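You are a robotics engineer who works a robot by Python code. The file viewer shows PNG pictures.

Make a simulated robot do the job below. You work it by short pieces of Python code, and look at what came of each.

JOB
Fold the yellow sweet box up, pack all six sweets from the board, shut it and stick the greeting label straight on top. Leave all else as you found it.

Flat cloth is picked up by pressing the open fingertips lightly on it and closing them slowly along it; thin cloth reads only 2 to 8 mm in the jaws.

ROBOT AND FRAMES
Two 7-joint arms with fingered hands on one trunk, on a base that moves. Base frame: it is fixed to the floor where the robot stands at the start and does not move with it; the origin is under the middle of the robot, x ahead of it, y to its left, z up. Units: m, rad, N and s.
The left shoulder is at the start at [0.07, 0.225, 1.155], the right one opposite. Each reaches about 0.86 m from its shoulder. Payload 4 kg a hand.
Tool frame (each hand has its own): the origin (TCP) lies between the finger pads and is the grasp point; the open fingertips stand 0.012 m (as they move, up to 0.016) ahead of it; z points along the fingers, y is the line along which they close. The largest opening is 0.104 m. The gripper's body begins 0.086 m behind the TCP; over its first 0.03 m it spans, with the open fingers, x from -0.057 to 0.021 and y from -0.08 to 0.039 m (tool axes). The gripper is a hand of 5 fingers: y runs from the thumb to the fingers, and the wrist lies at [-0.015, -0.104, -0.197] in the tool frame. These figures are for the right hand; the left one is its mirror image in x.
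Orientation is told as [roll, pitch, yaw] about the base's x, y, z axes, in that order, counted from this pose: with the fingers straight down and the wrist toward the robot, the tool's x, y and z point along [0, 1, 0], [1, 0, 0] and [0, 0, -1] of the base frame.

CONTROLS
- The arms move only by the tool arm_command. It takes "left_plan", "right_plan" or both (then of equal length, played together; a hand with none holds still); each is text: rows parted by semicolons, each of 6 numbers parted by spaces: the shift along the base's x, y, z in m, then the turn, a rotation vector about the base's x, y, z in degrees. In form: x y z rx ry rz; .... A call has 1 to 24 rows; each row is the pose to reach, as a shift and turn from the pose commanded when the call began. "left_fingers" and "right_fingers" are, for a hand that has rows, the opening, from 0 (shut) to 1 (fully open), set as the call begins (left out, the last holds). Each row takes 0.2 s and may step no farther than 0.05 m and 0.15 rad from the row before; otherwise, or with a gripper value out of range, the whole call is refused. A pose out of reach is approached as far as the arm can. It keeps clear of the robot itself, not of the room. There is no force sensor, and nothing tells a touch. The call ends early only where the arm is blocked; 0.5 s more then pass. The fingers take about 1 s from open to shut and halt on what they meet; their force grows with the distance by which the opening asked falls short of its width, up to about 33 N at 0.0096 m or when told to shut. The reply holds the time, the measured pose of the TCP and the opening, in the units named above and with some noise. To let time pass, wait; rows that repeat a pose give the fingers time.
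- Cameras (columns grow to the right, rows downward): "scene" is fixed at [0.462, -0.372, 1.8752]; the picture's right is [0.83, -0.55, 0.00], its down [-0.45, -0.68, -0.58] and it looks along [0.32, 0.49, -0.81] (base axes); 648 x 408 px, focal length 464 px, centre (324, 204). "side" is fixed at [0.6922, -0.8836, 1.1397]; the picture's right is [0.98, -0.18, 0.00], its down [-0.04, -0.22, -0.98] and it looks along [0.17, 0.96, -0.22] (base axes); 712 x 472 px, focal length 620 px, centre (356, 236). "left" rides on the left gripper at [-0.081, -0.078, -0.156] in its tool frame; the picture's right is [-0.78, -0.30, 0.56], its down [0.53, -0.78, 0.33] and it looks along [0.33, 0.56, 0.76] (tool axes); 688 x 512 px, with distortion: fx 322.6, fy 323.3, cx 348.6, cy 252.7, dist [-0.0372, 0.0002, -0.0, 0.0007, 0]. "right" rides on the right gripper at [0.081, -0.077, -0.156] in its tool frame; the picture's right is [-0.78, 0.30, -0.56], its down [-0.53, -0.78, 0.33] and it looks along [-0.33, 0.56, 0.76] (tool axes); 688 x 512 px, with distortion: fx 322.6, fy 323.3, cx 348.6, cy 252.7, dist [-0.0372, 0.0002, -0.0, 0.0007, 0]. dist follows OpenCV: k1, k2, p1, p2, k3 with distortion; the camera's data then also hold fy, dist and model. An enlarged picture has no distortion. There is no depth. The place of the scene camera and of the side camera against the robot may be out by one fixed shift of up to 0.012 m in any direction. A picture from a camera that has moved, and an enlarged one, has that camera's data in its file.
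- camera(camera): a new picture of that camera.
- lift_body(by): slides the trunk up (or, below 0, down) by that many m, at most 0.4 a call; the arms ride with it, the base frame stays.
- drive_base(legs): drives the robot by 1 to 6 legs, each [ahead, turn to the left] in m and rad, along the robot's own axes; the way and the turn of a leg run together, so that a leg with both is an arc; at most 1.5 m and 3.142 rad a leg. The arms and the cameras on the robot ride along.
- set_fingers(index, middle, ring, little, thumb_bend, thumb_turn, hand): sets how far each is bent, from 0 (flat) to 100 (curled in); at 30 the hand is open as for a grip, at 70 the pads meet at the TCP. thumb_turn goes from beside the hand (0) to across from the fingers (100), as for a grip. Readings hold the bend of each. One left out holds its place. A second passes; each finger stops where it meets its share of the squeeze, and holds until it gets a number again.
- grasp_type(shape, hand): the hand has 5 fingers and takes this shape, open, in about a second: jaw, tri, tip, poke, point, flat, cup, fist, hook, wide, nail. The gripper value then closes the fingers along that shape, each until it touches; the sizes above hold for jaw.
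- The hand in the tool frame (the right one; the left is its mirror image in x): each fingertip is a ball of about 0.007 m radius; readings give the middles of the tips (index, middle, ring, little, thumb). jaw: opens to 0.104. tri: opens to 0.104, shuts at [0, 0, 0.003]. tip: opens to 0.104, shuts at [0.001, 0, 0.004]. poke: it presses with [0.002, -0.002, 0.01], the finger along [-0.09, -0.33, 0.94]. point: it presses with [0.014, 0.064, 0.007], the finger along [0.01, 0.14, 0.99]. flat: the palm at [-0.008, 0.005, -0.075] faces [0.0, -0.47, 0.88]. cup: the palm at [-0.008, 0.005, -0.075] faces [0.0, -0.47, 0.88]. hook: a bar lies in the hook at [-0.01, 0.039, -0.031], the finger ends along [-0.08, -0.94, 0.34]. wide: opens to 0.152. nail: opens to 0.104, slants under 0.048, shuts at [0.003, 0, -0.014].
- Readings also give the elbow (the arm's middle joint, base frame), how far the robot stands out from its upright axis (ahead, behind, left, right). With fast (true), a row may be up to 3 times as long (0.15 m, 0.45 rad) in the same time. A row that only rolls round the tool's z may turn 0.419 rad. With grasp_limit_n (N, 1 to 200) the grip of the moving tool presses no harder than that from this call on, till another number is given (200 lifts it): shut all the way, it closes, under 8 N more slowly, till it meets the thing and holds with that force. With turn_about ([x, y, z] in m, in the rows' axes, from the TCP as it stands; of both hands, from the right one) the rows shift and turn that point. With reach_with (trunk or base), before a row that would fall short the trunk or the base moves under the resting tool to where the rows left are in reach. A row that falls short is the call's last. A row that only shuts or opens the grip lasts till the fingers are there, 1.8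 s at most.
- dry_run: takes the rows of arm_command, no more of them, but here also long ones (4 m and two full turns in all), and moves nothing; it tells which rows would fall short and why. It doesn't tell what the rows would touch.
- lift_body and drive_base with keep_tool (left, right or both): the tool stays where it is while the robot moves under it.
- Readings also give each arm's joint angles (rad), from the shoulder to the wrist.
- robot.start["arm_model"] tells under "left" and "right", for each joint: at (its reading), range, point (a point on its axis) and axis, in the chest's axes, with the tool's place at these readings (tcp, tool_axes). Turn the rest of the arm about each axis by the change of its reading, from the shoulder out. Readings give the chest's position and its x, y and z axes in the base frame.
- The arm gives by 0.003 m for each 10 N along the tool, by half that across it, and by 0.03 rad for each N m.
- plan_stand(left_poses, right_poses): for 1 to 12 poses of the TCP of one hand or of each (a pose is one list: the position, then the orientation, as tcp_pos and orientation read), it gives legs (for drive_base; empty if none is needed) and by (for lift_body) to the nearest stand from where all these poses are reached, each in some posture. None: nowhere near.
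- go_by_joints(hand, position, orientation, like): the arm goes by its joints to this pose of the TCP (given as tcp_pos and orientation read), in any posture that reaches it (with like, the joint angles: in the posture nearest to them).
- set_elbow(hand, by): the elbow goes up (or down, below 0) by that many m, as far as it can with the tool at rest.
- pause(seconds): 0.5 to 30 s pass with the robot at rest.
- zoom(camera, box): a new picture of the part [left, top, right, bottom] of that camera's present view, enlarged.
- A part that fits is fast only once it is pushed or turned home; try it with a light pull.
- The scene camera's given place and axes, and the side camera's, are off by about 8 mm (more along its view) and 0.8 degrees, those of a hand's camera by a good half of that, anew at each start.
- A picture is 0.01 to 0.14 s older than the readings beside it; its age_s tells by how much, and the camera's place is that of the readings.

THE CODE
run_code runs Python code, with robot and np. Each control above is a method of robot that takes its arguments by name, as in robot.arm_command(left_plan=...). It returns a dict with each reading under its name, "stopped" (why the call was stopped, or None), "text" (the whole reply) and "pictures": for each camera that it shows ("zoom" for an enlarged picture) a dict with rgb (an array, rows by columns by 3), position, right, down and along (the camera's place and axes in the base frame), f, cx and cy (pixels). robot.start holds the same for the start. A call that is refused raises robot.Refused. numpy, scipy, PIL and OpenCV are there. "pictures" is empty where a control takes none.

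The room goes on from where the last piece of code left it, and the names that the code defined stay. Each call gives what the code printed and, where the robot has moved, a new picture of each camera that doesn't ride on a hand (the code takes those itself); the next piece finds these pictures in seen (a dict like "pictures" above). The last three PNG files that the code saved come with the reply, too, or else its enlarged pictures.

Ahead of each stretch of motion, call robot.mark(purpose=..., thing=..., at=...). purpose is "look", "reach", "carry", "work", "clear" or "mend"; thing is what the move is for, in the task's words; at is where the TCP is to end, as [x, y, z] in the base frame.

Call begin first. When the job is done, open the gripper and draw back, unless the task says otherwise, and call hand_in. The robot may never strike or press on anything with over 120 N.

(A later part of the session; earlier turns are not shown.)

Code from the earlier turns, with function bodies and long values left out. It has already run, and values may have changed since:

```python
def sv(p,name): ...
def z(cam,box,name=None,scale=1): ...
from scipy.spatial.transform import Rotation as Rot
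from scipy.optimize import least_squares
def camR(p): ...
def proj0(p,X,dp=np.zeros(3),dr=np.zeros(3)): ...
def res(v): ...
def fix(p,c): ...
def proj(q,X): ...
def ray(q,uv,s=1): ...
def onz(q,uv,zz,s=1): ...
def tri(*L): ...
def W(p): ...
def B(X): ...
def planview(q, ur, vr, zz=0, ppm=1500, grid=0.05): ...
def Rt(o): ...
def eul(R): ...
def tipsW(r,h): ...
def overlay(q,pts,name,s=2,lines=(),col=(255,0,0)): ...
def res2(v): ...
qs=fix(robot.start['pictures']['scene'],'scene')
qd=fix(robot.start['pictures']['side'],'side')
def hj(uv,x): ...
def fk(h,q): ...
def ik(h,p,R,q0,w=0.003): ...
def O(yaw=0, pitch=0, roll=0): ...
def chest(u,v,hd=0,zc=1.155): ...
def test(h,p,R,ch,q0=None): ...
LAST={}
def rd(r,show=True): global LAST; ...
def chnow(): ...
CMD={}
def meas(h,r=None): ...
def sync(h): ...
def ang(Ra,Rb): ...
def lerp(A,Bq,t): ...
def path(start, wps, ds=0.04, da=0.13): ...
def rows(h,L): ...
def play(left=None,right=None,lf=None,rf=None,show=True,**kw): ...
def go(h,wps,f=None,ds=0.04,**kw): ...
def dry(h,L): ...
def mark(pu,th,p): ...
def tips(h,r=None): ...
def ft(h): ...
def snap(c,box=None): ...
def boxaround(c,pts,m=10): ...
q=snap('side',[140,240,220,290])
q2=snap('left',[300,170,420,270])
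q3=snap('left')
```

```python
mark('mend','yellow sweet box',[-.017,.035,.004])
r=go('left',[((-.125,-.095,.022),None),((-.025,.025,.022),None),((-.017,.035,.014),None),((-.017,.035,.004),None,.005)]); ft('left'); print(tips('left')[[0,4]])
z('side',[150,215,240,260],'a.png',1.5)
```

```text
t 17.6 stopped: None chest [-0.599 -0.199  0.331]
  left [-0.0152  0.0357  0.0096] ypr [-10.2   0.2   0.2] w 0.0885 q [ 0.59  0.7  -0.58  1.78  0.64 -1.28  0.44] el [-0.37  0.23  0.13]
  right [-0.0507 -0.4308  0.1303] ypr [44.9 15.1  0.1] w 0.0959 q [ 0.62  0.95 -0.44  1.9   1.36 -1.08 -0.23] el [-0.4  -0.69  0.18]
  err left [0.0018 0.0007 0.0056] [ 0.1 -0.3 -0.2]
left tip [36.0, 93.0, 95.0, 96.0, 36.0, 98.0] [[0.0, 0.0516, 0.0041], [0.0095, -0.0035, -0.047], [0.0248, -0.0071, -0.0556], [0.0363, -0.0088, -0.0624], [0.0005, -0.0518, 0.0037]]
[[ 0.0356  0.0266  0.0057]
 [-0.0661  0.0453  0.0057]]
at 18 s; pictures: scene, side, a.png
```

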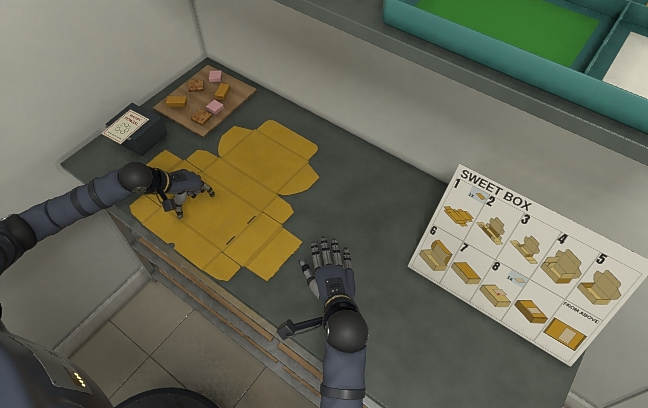

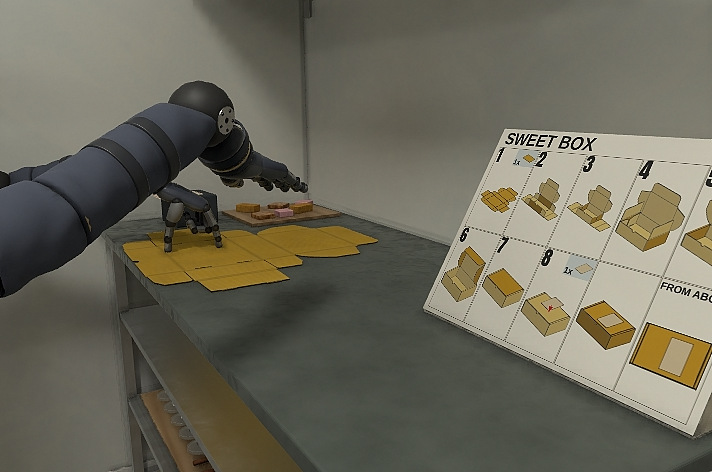

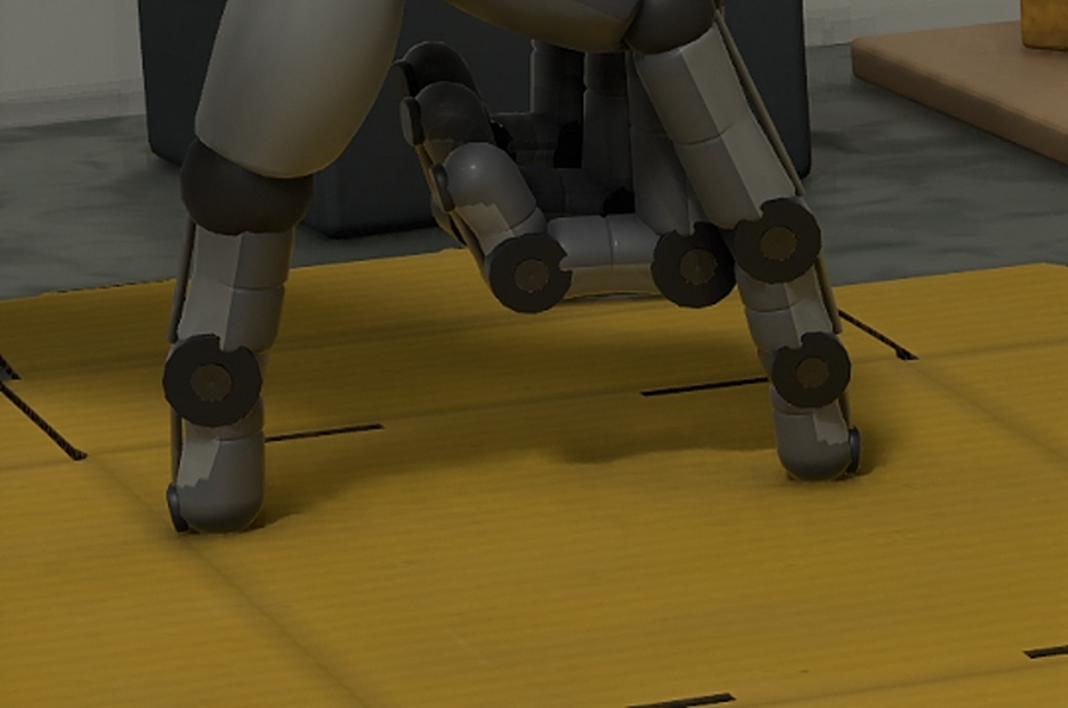

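```python
mark('carry','yellow sweet box',[-.036,.012,.005])
r=go('left',[((-.036,.012,.005),None,.008)]); ft('left'); print(tips('left')[[0,4]])
q=snap('scene',[120,110,340,300])
planview(q,(-.2,.3),(-.33,.3),0,1600).save('a.png')
z('side',[150,215,240,260],'b.png',1.5)
```

```text
t 18.9 stopped: None chest [-0.599 -0.199  0.331]
  left [-0.0347  0.0154  0.0082] ypr [-10.2   0.1   0.2] w 0.0905 q [ 0.56  0.69 -0.6   1.87  0.59 -1.33  0.5 ] el [-0.38  0.22  0.12]
  right [-0.0504 -0.4304  0.1302] ypr [45.  15.1  0.2] w 0.0959 q [ 0.62  0.95 -0.44  1.9   1.36 -1.08 -0.23] el [-0.4  -0.69  0.18]
  err left [0.0013 0.0034 0.0032] [ 0.1 -0.1 -0.2]
left tip [35.0, 93.0, 95.0, 96.0, 35.0, 97.0] [[0.0004, 0.0515, 0.0041], [0.0095, -0.0035, -0.047], [0.0248, -0.0071, -0.0556], [0.0363, -0.0088, -0.0624], [-0.0009, -0.0541, 0.0032]]
[[ 0.0161  0.0067  0.0042]
 [-0.0881  0.0241  0.0049]]
at 19 s; pictures: scene, side, a.png, b.png
```

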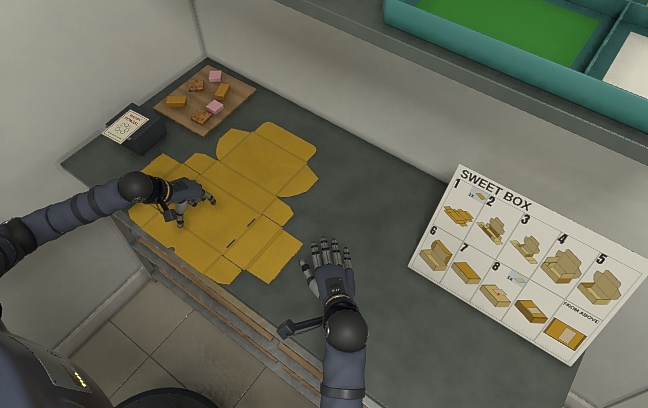

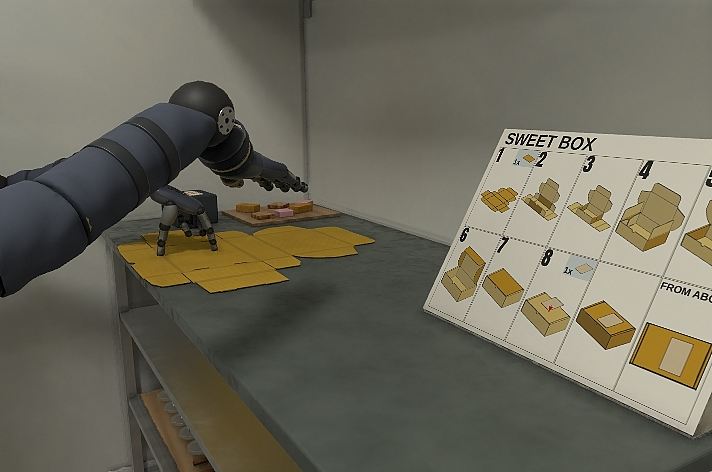

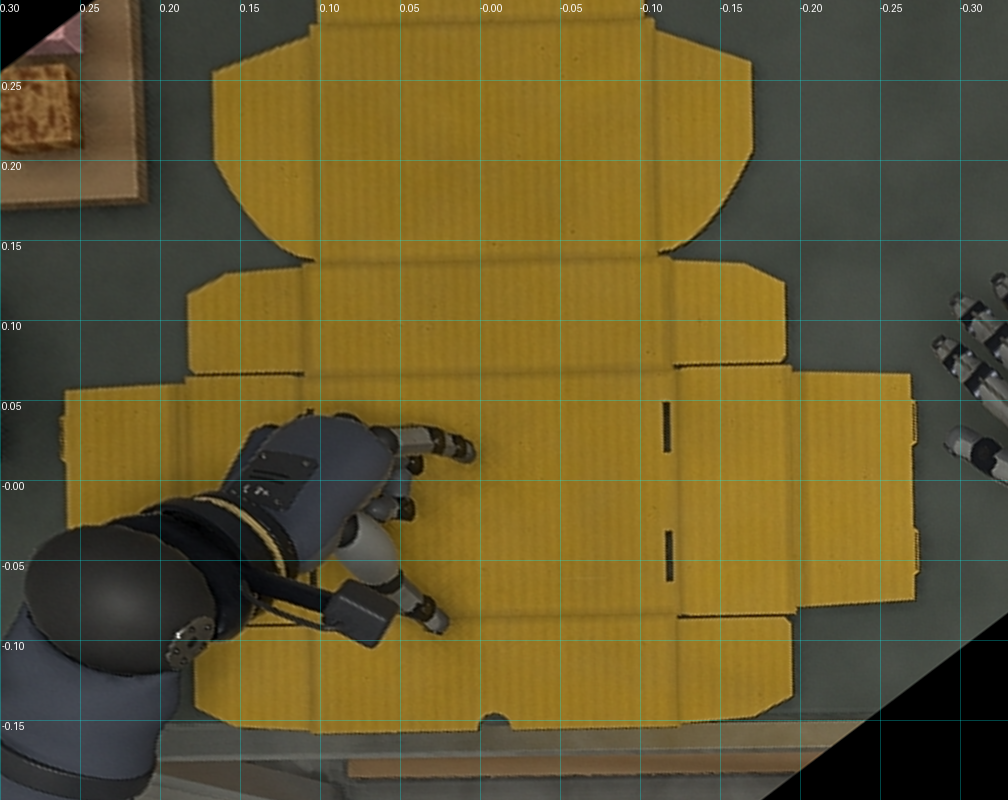

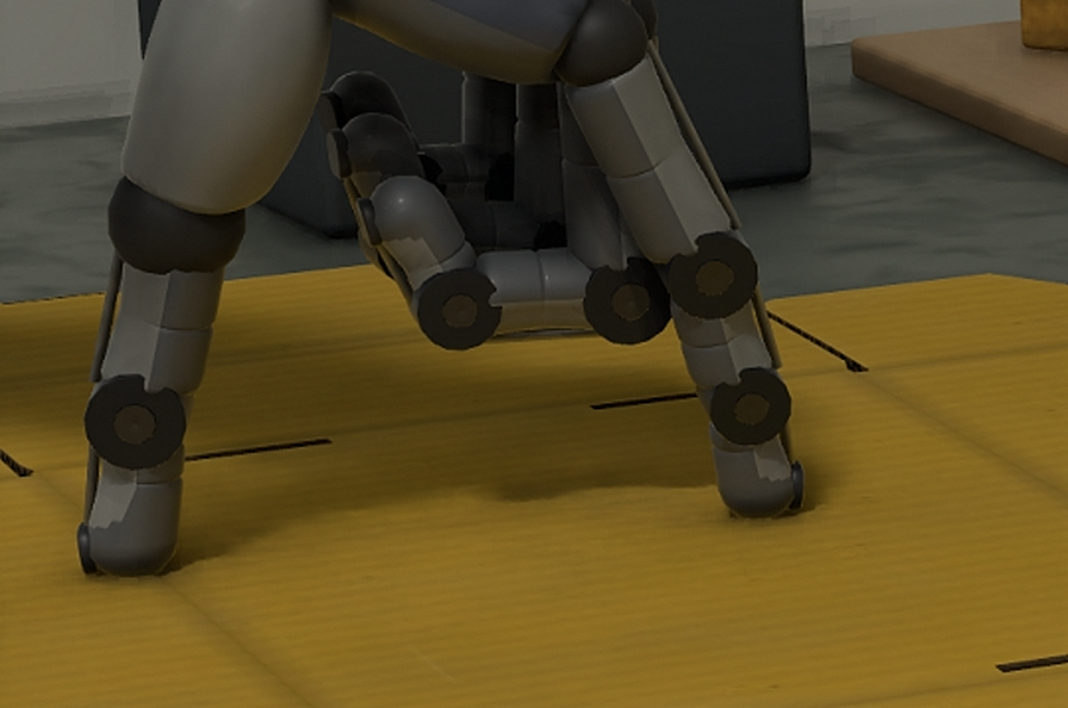

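```python
def at_tip(p,R,t): return np.array(p,float)-R@np.array(t)
BX=dict(c=np.array([-.0085,-.0058,0]),th=1.08)
def bR(): return Rot.from_euler('z',BX['th'],degrees=True).as_matrix()
def bx(p): return BX['c']+np.array(p,float)@bR().T
def unbx(p): return (np.array(p,float)-BX['c'])@bR()
LI=np.array([0,.0512,.0041]); LT=np.array([0,-.052,.0037])
RM=np.array([-.01,.1061,-.0195]); RI=np.array([.011,.0967,-.0252])
RL=O(-10,-9); RR=O(30,-14)
pL=bx([.093,.204,0]); pR=bx([.089,-.228,0])
up=lambda p,h:np.r_[p[:2],h]
Ll=path(CMD['left'],[(CMD['left'][0]+[0,.01,.025],None),(at_tip(up(pL,.03),RL,LI),RL),(at_tip(up(pL,.012),RL,LI),RL),(at_tip(up(pL,.0028),RL,LI),RL,.006)])
Lr=path(CMD['right'],[(at_tip(up(pR,.035),RR,RM),RR),(at_tip(up(pR,.012),RR,RM),RR),(at_tip(up(pR,.002),RR,RM),RR,.006)])
dry('left',Ll);dry('right',Lr)
mark('reach','back edges of the sweet box side walls',Ll[-1][0])
r=play(left=Ll,right=Lr); ft('left');ft('right'); print(tips('left')[[0,4]],pL); print(tips('right'),pR)
planview(snap('left'),(-.05,.2),(0,.3),0,2400).save('a.png')
z('side',[215,215,335,295],'b.png',1.5)
```

```text
dry left 9 every row is in reach
dry right 8 every row is in reach
t 21.0 stopped: None chest [-0.6   -0.2    0.331]
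  left [0.0328 0.2096 0.0153] ypr [-10.1  -9.1  -0.1] w 0.0905 q [ 0.8   0.78 -0.5   1.23  0.96 -1.29 -0.09] el [-0.34  0.25  0.17]
  right [-0.0156 -0.2763  0.0088] ypr [ 29.9 -13.8   0.2] w 0.0959 q [ 0.93  0.36 -0.91  1.48  0.8  -1.46  0.29] el [-0.27 -0.53  0.15]
  err left [0.0014 0.001  0.0004] [-0.1  0.1 -0. ]
  err right [-0.0021  0.001   0.    ] [ 0.3 -0.1 -0.1]
left tip [35.0, 93.0, 95.0, 96.0, 36.0, 98.0] [[0.0, 0.0517, 0.004], [0.0095, -0.0035, -0.047], [0.0248, -0.0071, -0.0556], [0.0363, -0.0088, -0.0624], [-0.0001, -0.0512, 0.0026]]
right flat [0.0, 0.0, 0.0, 2.0, 71.0, 0.0] [[0.011, 0.0967, -0.0252], [-0.0099, 0.1064, -0.0208], [-0.0333, 0.0981, -0.024], [-0.0536, 0.0736, -0.0325], [0.0405, 0.0574, -0.0472]]
[[ 0.0825  0.2008  0.0032]
 [-0.0174  0.2184  0.0208]] [0.0806 0.1999 0.    ]
[[ 0.0656 -0.217   0.0103]
 [ 0.0832 -0.2309  0.0036]
 [ 0.0886 -0.2548  0.0086]
 [ 0.0798 -0.2833  0.0226]
 [ 0.0224 -0.2079  0.0411]] [ 0.0848 -0.2321  0.    ]
at 21 s; pictures: scene, side, a.png, b.png
```

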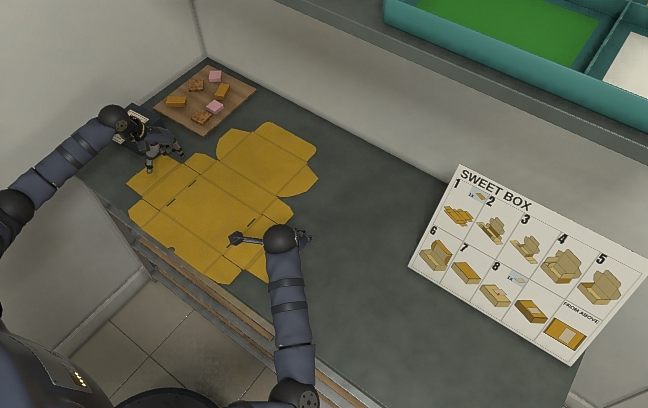

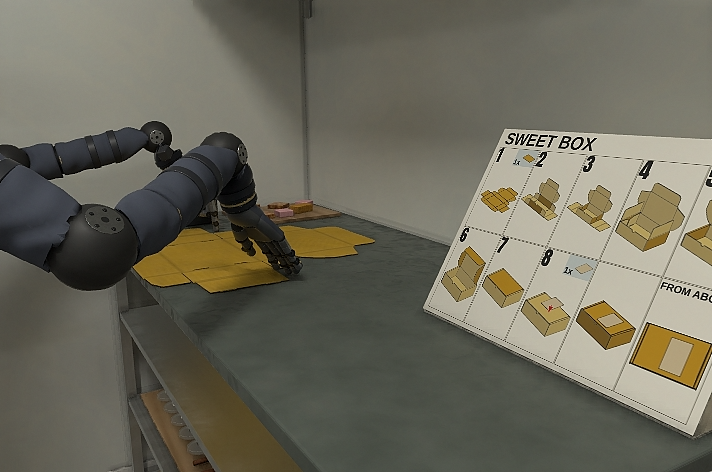

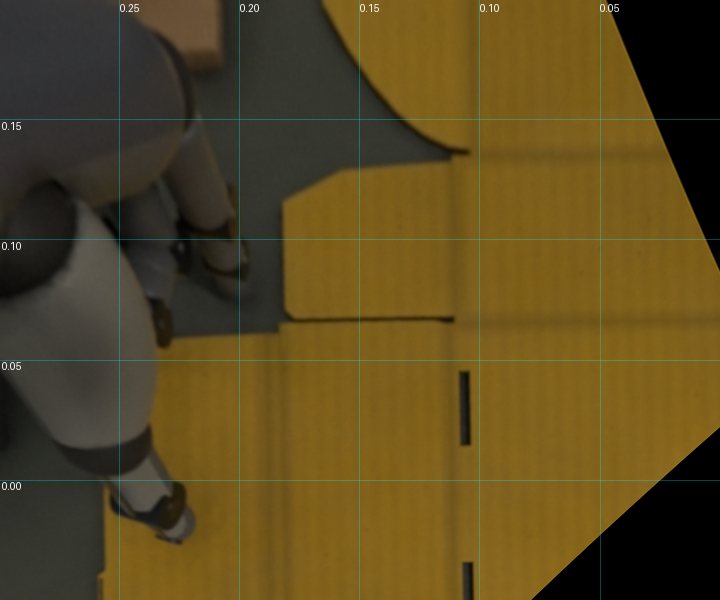

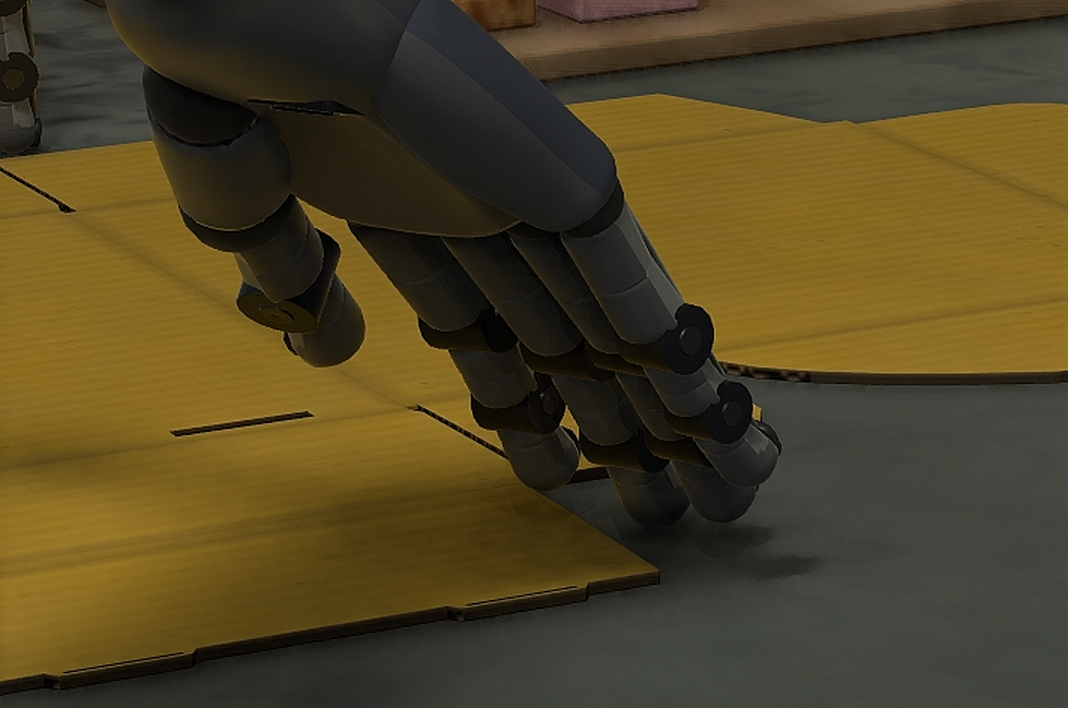

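```python
def pullposes(c,th):
    Rz=Rot.from_euler('z',th,degrees=True).as_matrix()
    a=np.r_[c,0]+Rz@[.081,.193,0]; b=np.r_[c,0]+Rz@[.078,-.228,0]
    return (at_tip(up(a,.0026),RL,LI),RL),(at_tip(up(b,.0018),RR,RM),RR)
c0=BX['c'][:2].copy(); c1=np.array([-.117,-.11])
S=[pullposes(c0+(c1-c0)*t,1.0) for t in (0,.07,.15,.24,.34)]
mark('carry','yellow sweet box',pullposes(c1,.9)[0][0])
r=play(left=[s[0] for s in S],right=[s[1] for s in S])
q=snap('scene',[120,110,360,330])
planview(q,(-.25,.33),(-.36,.27),0,1500).save('a.png'); print(c0+(c1-c0)*.34)
```

```text
t 22.5 stopped: None chest [-0.6   -0.2    0.331]
  left [-0.0147  0.1619  0.0156] ypr [-10.1  -8.7   0. ] w 0.0879 q [ 0.64  0.85 -0.48  1.56  0.92 -1.33  0.13] el [-0.38  0.27  0.16]
  right [-0.0631 -0.3118  0.0083] ypr [ 29.8 -13.9  -0.1] w 0.0959 q [ 0.83  0.51 -0.88  1.73  0.82 -1.5   0.35] el [-0.31 -0.57  0.14]
  err left [0.0022 0.0001 0.0009] [-0.1 -0.3 -0.1]
  err right [-0.0015  0.0012 -0.0003] [-0.  -0.1 -0.2]
[-0.0454 -0.0412]
at 22 s; pictures: scene, side, a.png
```

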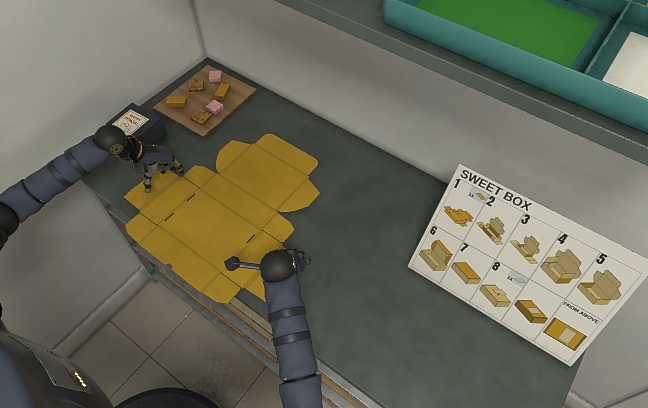

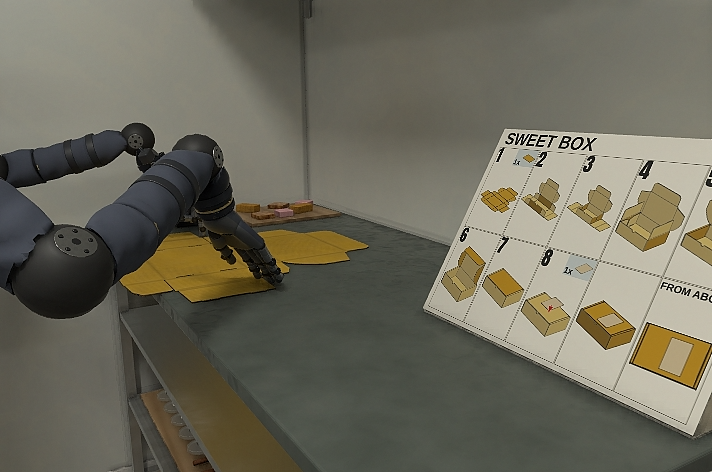

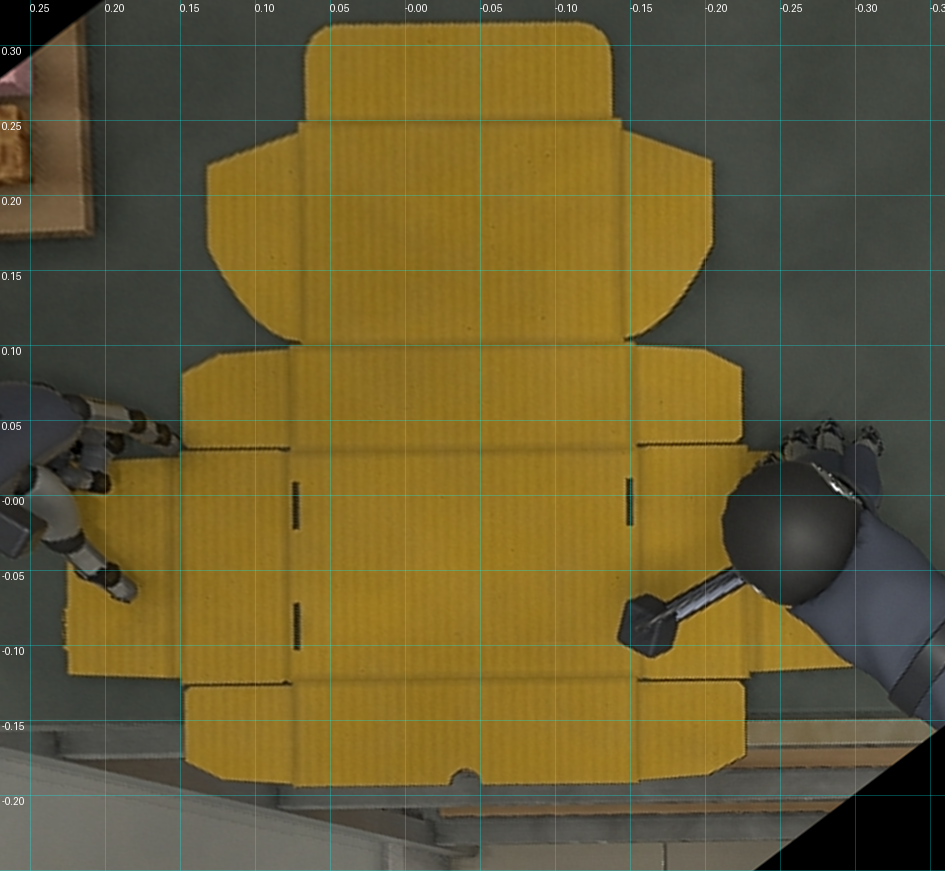

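```python
S=[pullposes(c0+(c1-c0)*t,1.0) for t in np.linspace(.34,1,7)[1:]]
r=play(left=[s[0] for s in S],right=[s[1] for s in S])
q=snap('scene',[120,140,360,350])
planview(q,(-.3,.28),(-.42,.2),0,1600).save('a.png')
z('side',[80,220,380,340],'b.png',1.5)
```

```text
t 24.2 stopped: None chest [-0.599 -0.2    0.331]
  left [-0.0879  0.0938  0.0166] ypr [-10.   -8.7   0.1] w 0.0923 q [ 0.48  0.92 -0.49  1.93  0.85 -1.39  0.43] el [-0.41  0.28  0.15]
  right [-0.1333 -0.3823  0.0093] ypr [ 29.9 -13.8  -0. ] w 0.0959 q [ 0.66  0.79 -0.78  2.03  0.9  -1.48  0.38] el [-0.37 -0.65  0.15]
  err left [0.0007 0.0008 0.0019] [ 0.  -0.3 -0. ]
  err right [-0.0001 -0.0005  0.0007] [ 0.1 -0.2 -0.1]
at 24 s; pictures: scene, side, a.png, b.png
```

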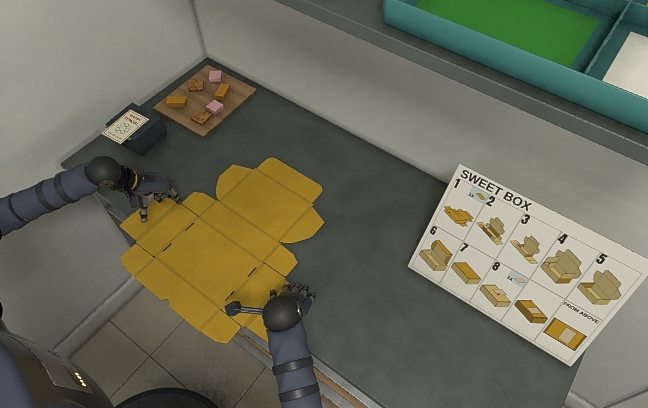

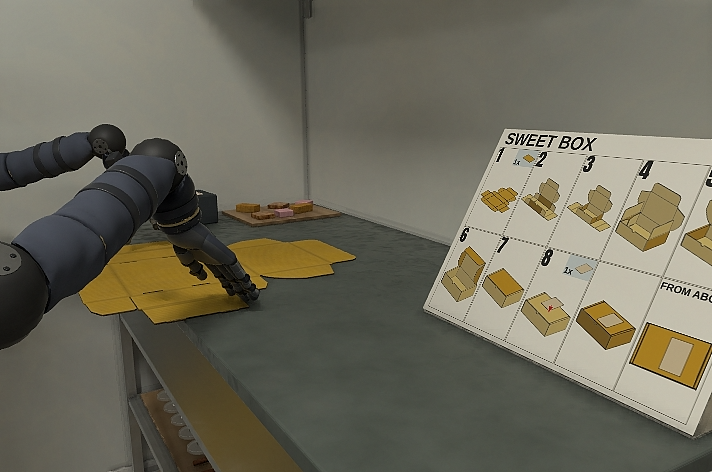

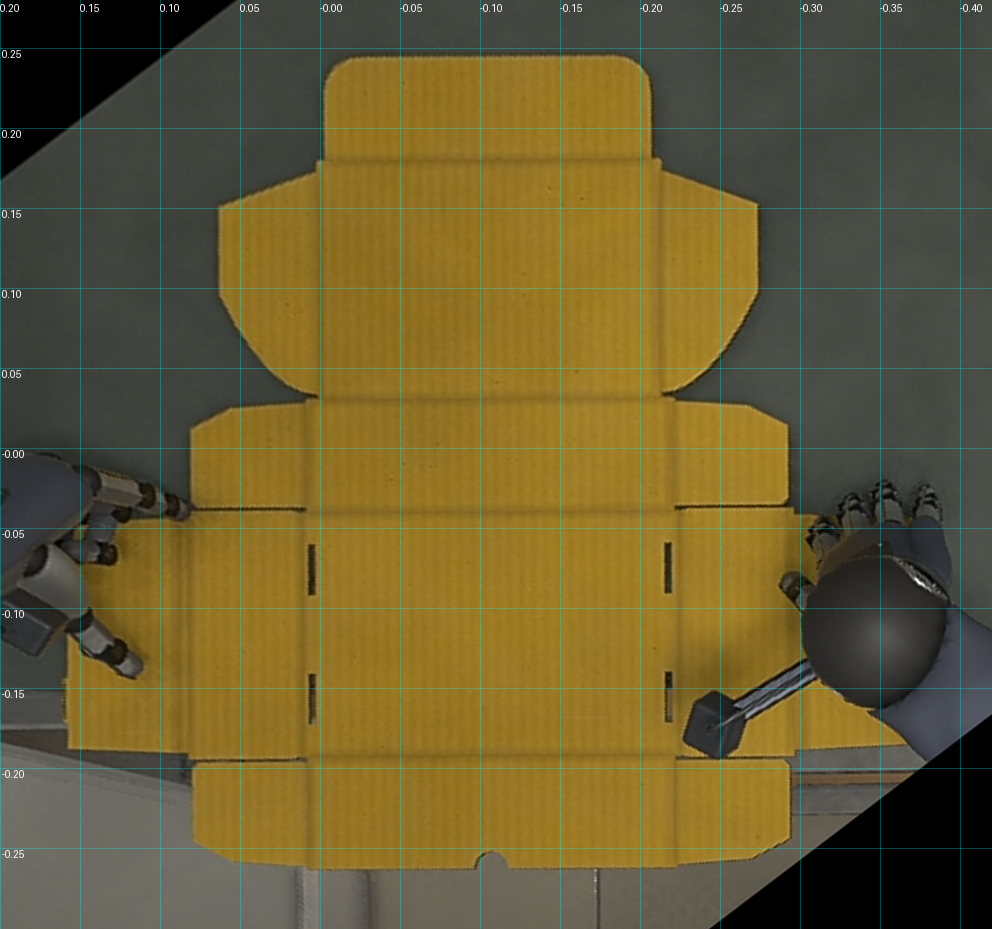

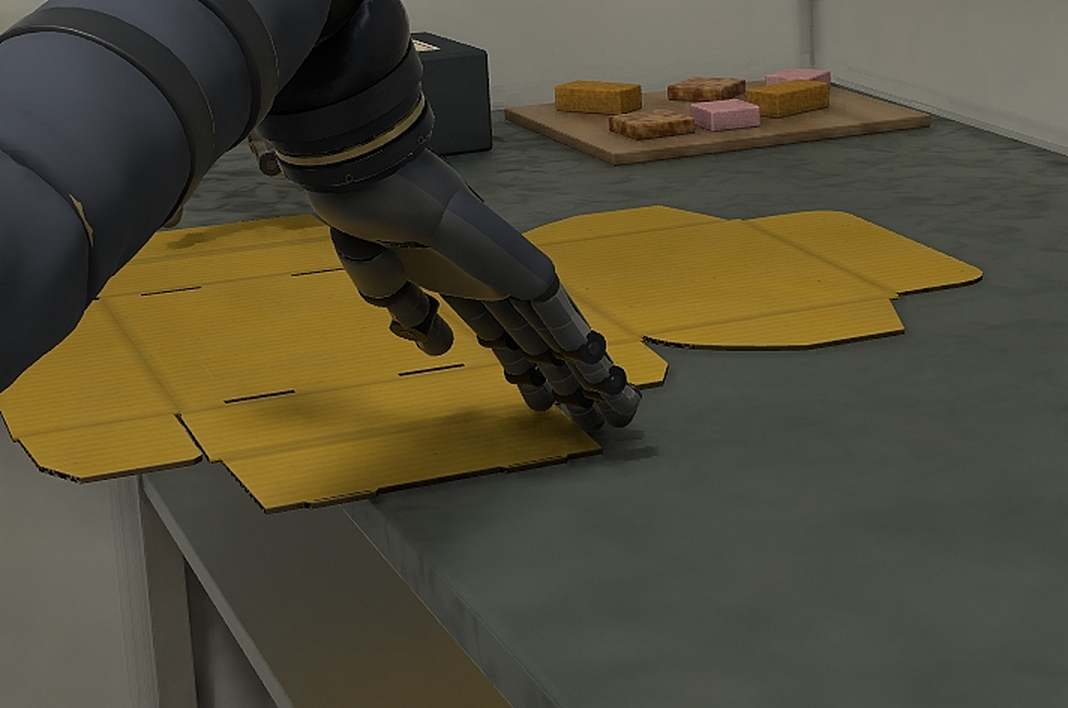

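```python
BX=dict(c=np.array([-.1156,-.106,0]),th=0.3)
RH=O(-10); pH=bx([-.015,.03,0])
RW=O(70,16); pW=bx([.228,-.186,0])
Ll=path(CMD['left'],[(CMD['left'][0]+[.002,.004,.022],None),(up(pH,.03),RH),(up(pH,.016),RH),(up(pH,.0095),RH,.004)])
Lr=path(CMD['right'],[(CMD['right'][0]+[.008,0,.02],None),(at_tip(up(pW+[0,-.015,0],.025),RW,RM),RW),(at_tip(up(pW,.0055),RW,RM),RW,.015)])
dry('left',Ll);dry('right',Lr)
mark('reach','base and lid of the sweet box',Ll[-1][0])
r=play(left=Ll,right=Lr); print(unbx(tips('left')[[0,4]])); print(unbx(tips('right')))
```

```text
dry left 9 every row is in reach
dry right 10 every row is in reach
t 26.9 stopped: None chest [-0.599 -0.2    0.331]
  left [-0.129  -0.0745  0.0107] ypr [-9.9 -0.2 -0.3] w 0.089 q [ 0.49  0.6  -0.76  2.19  0.37 -1.56  0.78] el [-0.38  0.2   0.09]
  right [ 0.0713 -0.3772 -0.0427] ypr [70.2 16.2  0.1] w 0.0959 q [ 0.91  0.39 -0.61  0.74  1.6  -1.19 -1.36] el [-0.28 -0.54  0.16]
  err left [0.0018 0.0016 0.0012] [-0.2  0.3  0.1]
  err right [ 0.0003  0.001  -0.0002] [0.2 0.  0.3]
[[ 0.0379  0.0227  0.0058]
 [-0.0636  0.0406  0.0083]]
[[ 0.2046 -0.1877  0.0084]
 [ 0.229  -0.1854  0.0048]
 [ 0.2468 -0.2013  0.0076]
 [ 0.2585 -0.2341  0.0098]
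 [ 0.1619 -0.2188  0.0187]]
at 27 s; pictures: scene, side
```

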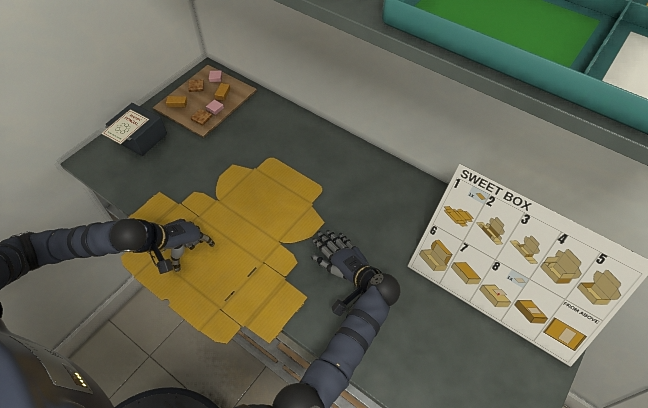

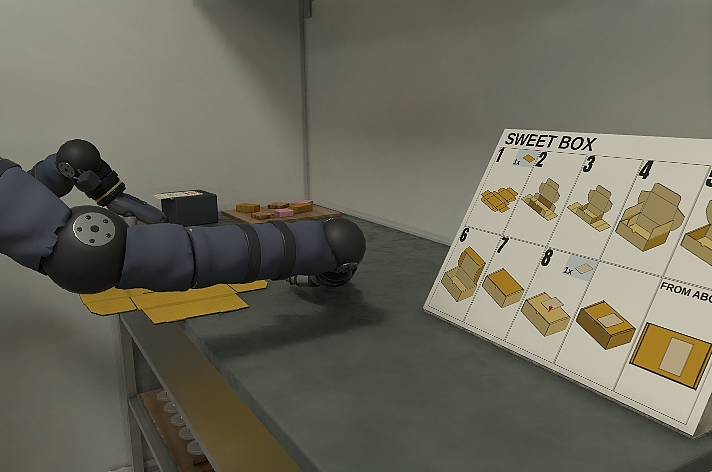

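```python
def rot_about(P,pt,axis,deg):
    Rr=Rot.from_rotvec(np.array(axis,float)*np.radians(deg)).as_matrix(); pt=np.array(pt,float)
    return pt+Rr@(P[0]-pt), Rr@P[1]
H0=CMD['left']; EDGE=[-.148,0,-.0035]
def rock(d):
    p,R=rot_about(H0,EDGE,[0,-1,0],d); return p+[0,0,-.0012*min(1,d/6)],R
mark('work','base of the sweet box',rock(12)[0])
r=play(left=[rock(d) for d in (3,6,9,12)]); print(unbx(tips('left')[[0,4]]))
z('right',[130,20,480,280],'a.png',1.5)
z('scene',[120,140,380,350],'b.png',1.5)
```

```text
t 28.2 stopped: None chest [-0.599 -0.2    0.331]
  left [-0.1344 -0.0756  0.0129] ypr [-10.1  11.7   2.1] w 0.0889 q [ 0.38  0.65 -0.81  2.29  0.1  -1.42  0.84] el [-0.42  0.21  0.08]
  right [ 0.0712 -0.3773 -0.0426] ypr [70.1 16.2  0.1] w 0.0959 q [ 0.91  0.39 -0.61  0.75  1.6  -1.19 -1.36] el [-0.28 -0.54  0.16]
  err left [-0.0005  0.0005  0.0013] [0.  0.1 0.1]
[[ 0.0324  0.0217  0.0188]
 [-0.0674  0.0395 -0.    ]]
at 28 s; pictures: scene, side, a.png, b.png
```

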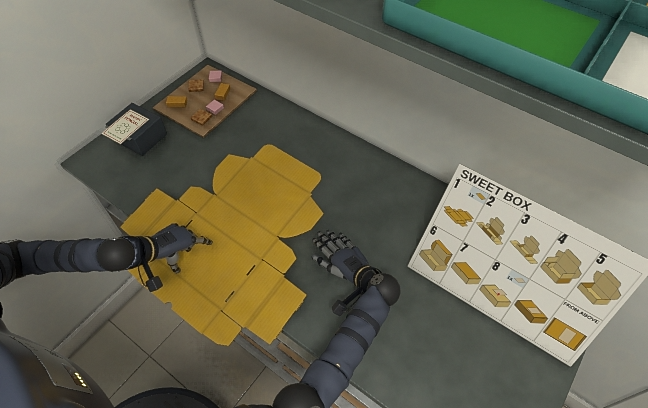

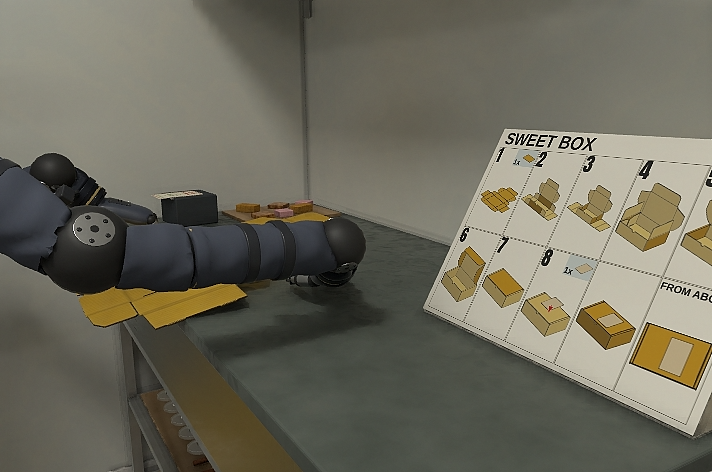

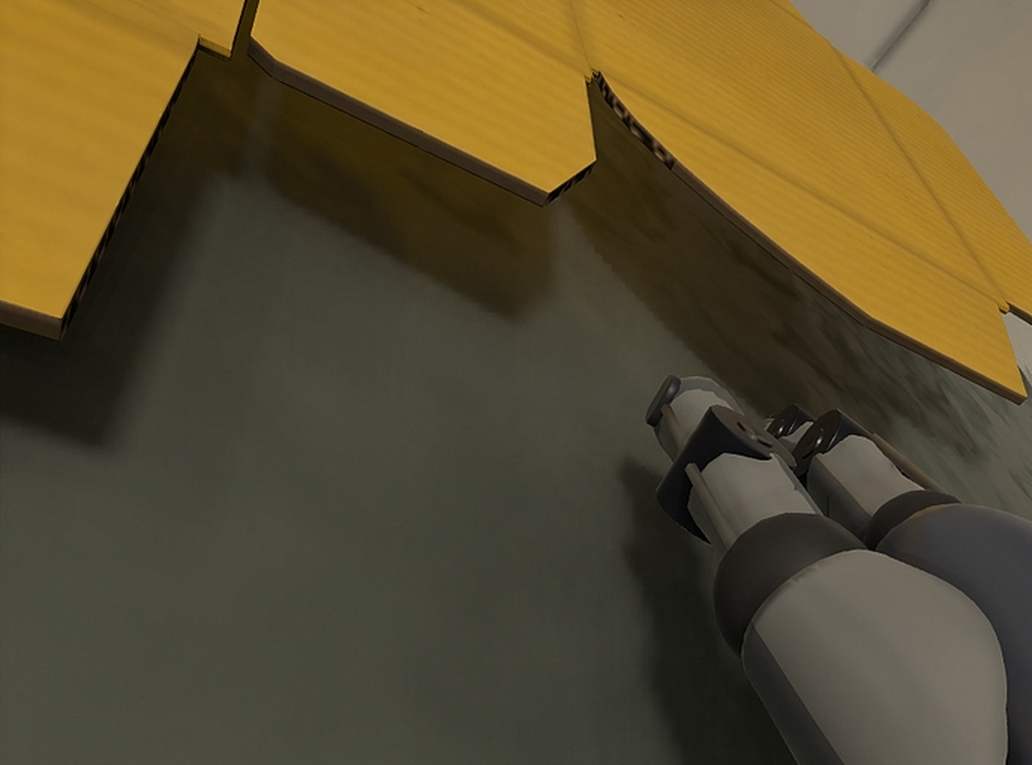

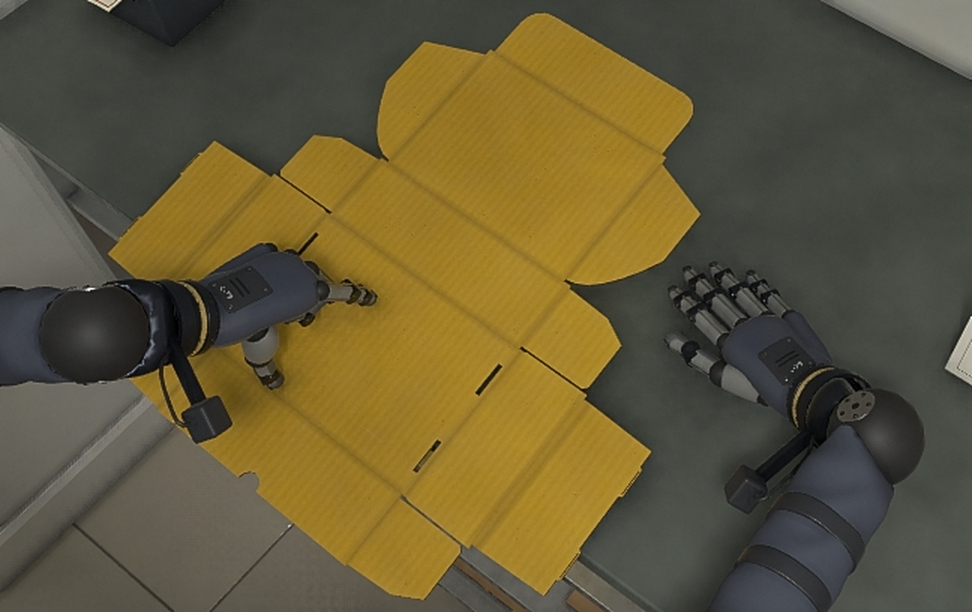

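```python
def Tm(R=np.eye(3),t=(0,0,0)):
    M=np.eye(4);M[:3,:3]=R;M[:3,3]=t;return M
def hinge(pt,axis,deg):
    Rr=Rot.from_rotvec(np.array(axis,float)*np.radians(deg)).as_matrix(); pt=np.array(pt,float); return Tm(Rr,pt-Rr@pt)
HZ=-.0015
PAN={}
def addp(n,par,pt,ax,poly): PAN[n]=(par,np.r_[pt,HZ],ax,np.c_[np.array(poly,float),np.zeros(len(poly))])
addp('base',None,(0,0),(0,1,0),[(-.076,-.118),(.076,-.118),(.076,.118),(-.076,.118)])
addp('F','base',(-.076,0),(0,1,0),[(-.076,-.1155),(-.147,-.1155),(-.147,.1155),(-.076,.1155)])
addp('K','base',(.076,0),(0,-1,0),[(.076,-.1155),(.147,-.1155),(.147,.1155),(.076,.1155)])
addp('lid','K',(.147,0),(0,-1,0),[(.147,-.107),(.296,-.107),(.296,.107),(.147,.107)])
addp('tuck','lid',(.296,0),(0,-1,0),[(.296,-.102),(.343,-.102),(.355,-.097),(.361,-.084),(.361,.084),(.355,.097),(.343,.102),(.296,.102)])
for sd,sg in (('R',-1),('L',1)):
    m=lambda P:[(a,b*sg) for a,b in P]
    addp('eF'+sd,'F',(0,.1145*sg),(sg,0,0),m([(-.080,.1145),(-.080,.183),(-.084,.1865),(-.1295,.1865),(-.1415,.162),(-.1445,.1145)]))
    addp('eK'+sd,'K',(0,.1145*sg),(sg,0,0),m([(.080,.1145),(.080,.183),(.084,.1865),(.1295,.1865),(.1415,.162),(.1445,.1145)]))
    addp('o'+sd,'base',(0,.118*sg),(sg,0,0),m([(-.0775,.118),(-.0775,.189),(.0775,.189),(.0775,.118)]))
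    addp('b'+sd,'o'+sd,(0,.1895*sg),(sg,0,0),m([(-.0735,.189),(-.0735,.196),(.0735,.196),(.0735,.189)]))
    addp('i'+sd,'b'+sd,(0,.196*sg),(sg,0,0),m([(-.0735,.196),(-.0702,.264),(.0702,.264),(.0735,.196)]))
    addp('w'+sd,'lid',(0,.106*sg),(sg,0,0),m([(.150,.106),(.153,.121),(.160,.134),(.178,.151),(.212,.168),(.267,.168),(.289,.106)]))
ANG={n:0. for n in PAN}; BX['tilt']=0
def frames(A=None,S=None):
    A=A or ANG; S=S or BX; F={}
    F['base']=hinge(EDGE,(0,-1,0),S.get('tilt',0))@Tm(Rot.from_euler('z',S['th'],degrees=True).as_matrix(),S['c'])
    for n,(par,pt,ax,poly) in PAN.items():
        if par: F[n]=F[par]@hinge(pt,ax,A[n])
    return F
def pp(n,ab,F=None,dz=0):
    F=F or frames(); return (F[n]@np.r_[ab,dz,1])[:3]
def polys(F=None):
    F=F or frames(); return {n:PAN[n][3]@F[n][:3,:3].T+F[n][:3,3] for n in PAN}
def show(q,name,s=1.5,pts=()):
    return overlay(q,W(pts) if len(pts) else [],name,s,lines=[W(np.r_[p,p[:1]]) for p in polys().values()])
def fit(obsl,free,verbose=True):
    # obsl: (q,scale,panel,(a,b),(u,v)[,dz])
    global ANG,BX
    def unpack(x):
        A=dict(ANG);S=dict(BX);S['c']=BX['c'].copy()
        for k,val in zip(free,x):
            if k=='u':S['c'][0]=val/1000
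            elif k=='v':S['c'][1]=val/1000
            elif k in('th','tilt'):S[k]=val
            else:A[k]=val
        return A,S
    x0=np.array([BX['c'][0]*1000 if k=='u' else BX['c'][1]*1000 if k=='v' else BX[k] if k in('th','tilt') else ANG[k] for k in free],float)
    def f(x):
        F=frames(*unpack(x)); r=[]
        for o in obsl:
            q,sc,n,ab,uv=o[:5]; X=W(pp(n,ab,F,o[5] if len(o)>5 else 0))
            r+=list((proj(q,X)[0]-(np.array(uv)+.5)/sc)/q['f']*np.linalg.norm(X-q['o'])*1000)
        return np.r_[r,(x-x0)*.01]
    s=least_squares(f,x0); ANG,BX=unpack(s.x)
    if verbose: print(dict(zip(free,s.x.round(1))),'res mm',np.linalg.norm(s.fun[:-len(free)].reshape(-1,2),axis=1).round(1))
qa_=snap('scene',[120,140,380,350]); qb_=snap('right',[130,20,480,280])
fit([(qa_,1.5,'iR',(.0702,-.264),(651,452)),(qa_,1.5,'iR',(-.0702,-.264),(543,594)),(qa_,1.5,'iL',(.0702,.264),(215,142)),(qa_,1.5,'iL',(-.0702,.264),(108,252)),
 (qa_,1.5,'wR',(.267,-.168),(700,212)),(qa_,1.5,'wL',(.267,.168),(425,42)),(qa_,1.5,'eKR',(.1295,-.1865),(622,344)),(qa_,1.5,'eFR',(-.1295,-.1865),(423,600)),
 (qb_,1.5,'iR',(.0702,-.264),(62,319)),(qb_,1.5,'eKR',(.1295,-.1865),(548,195)),(qb_,1.5,'wR',(.267,-.168),(1027,398)),(qb_,1.5,'wR',(.212,-.168),(862,313))],['u','v','th','tilt','K','lid','F'])
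print(pp('wR',(.24,-.168)),pp('tuck',(.361,0)),pp('eKR',(.11,-.186)))
show(qa_,'a.png');show(qb_,'b.png')
```

```text
{'u': np.float64(-114.1), 'v': np.float64(-106.9), 'th': np.float64(0.4), 'tilt': np.float64(8.5), 'K': np.float64(1.0), 'lid': np.float64(-0.2), 'F': np.float64(-2.1)} res mm [2.  2.1 2.1 0.7 1.5 0.6 1.1 2.2 1.  1.8 5.  2. ]
[ 0.1231 -0.2732  0.0434] [ 0.2413 -0.1043  0.0629] [-0.0051 -0.2921  0.0221]
at 28 s; pictures: a.png, b.png
```

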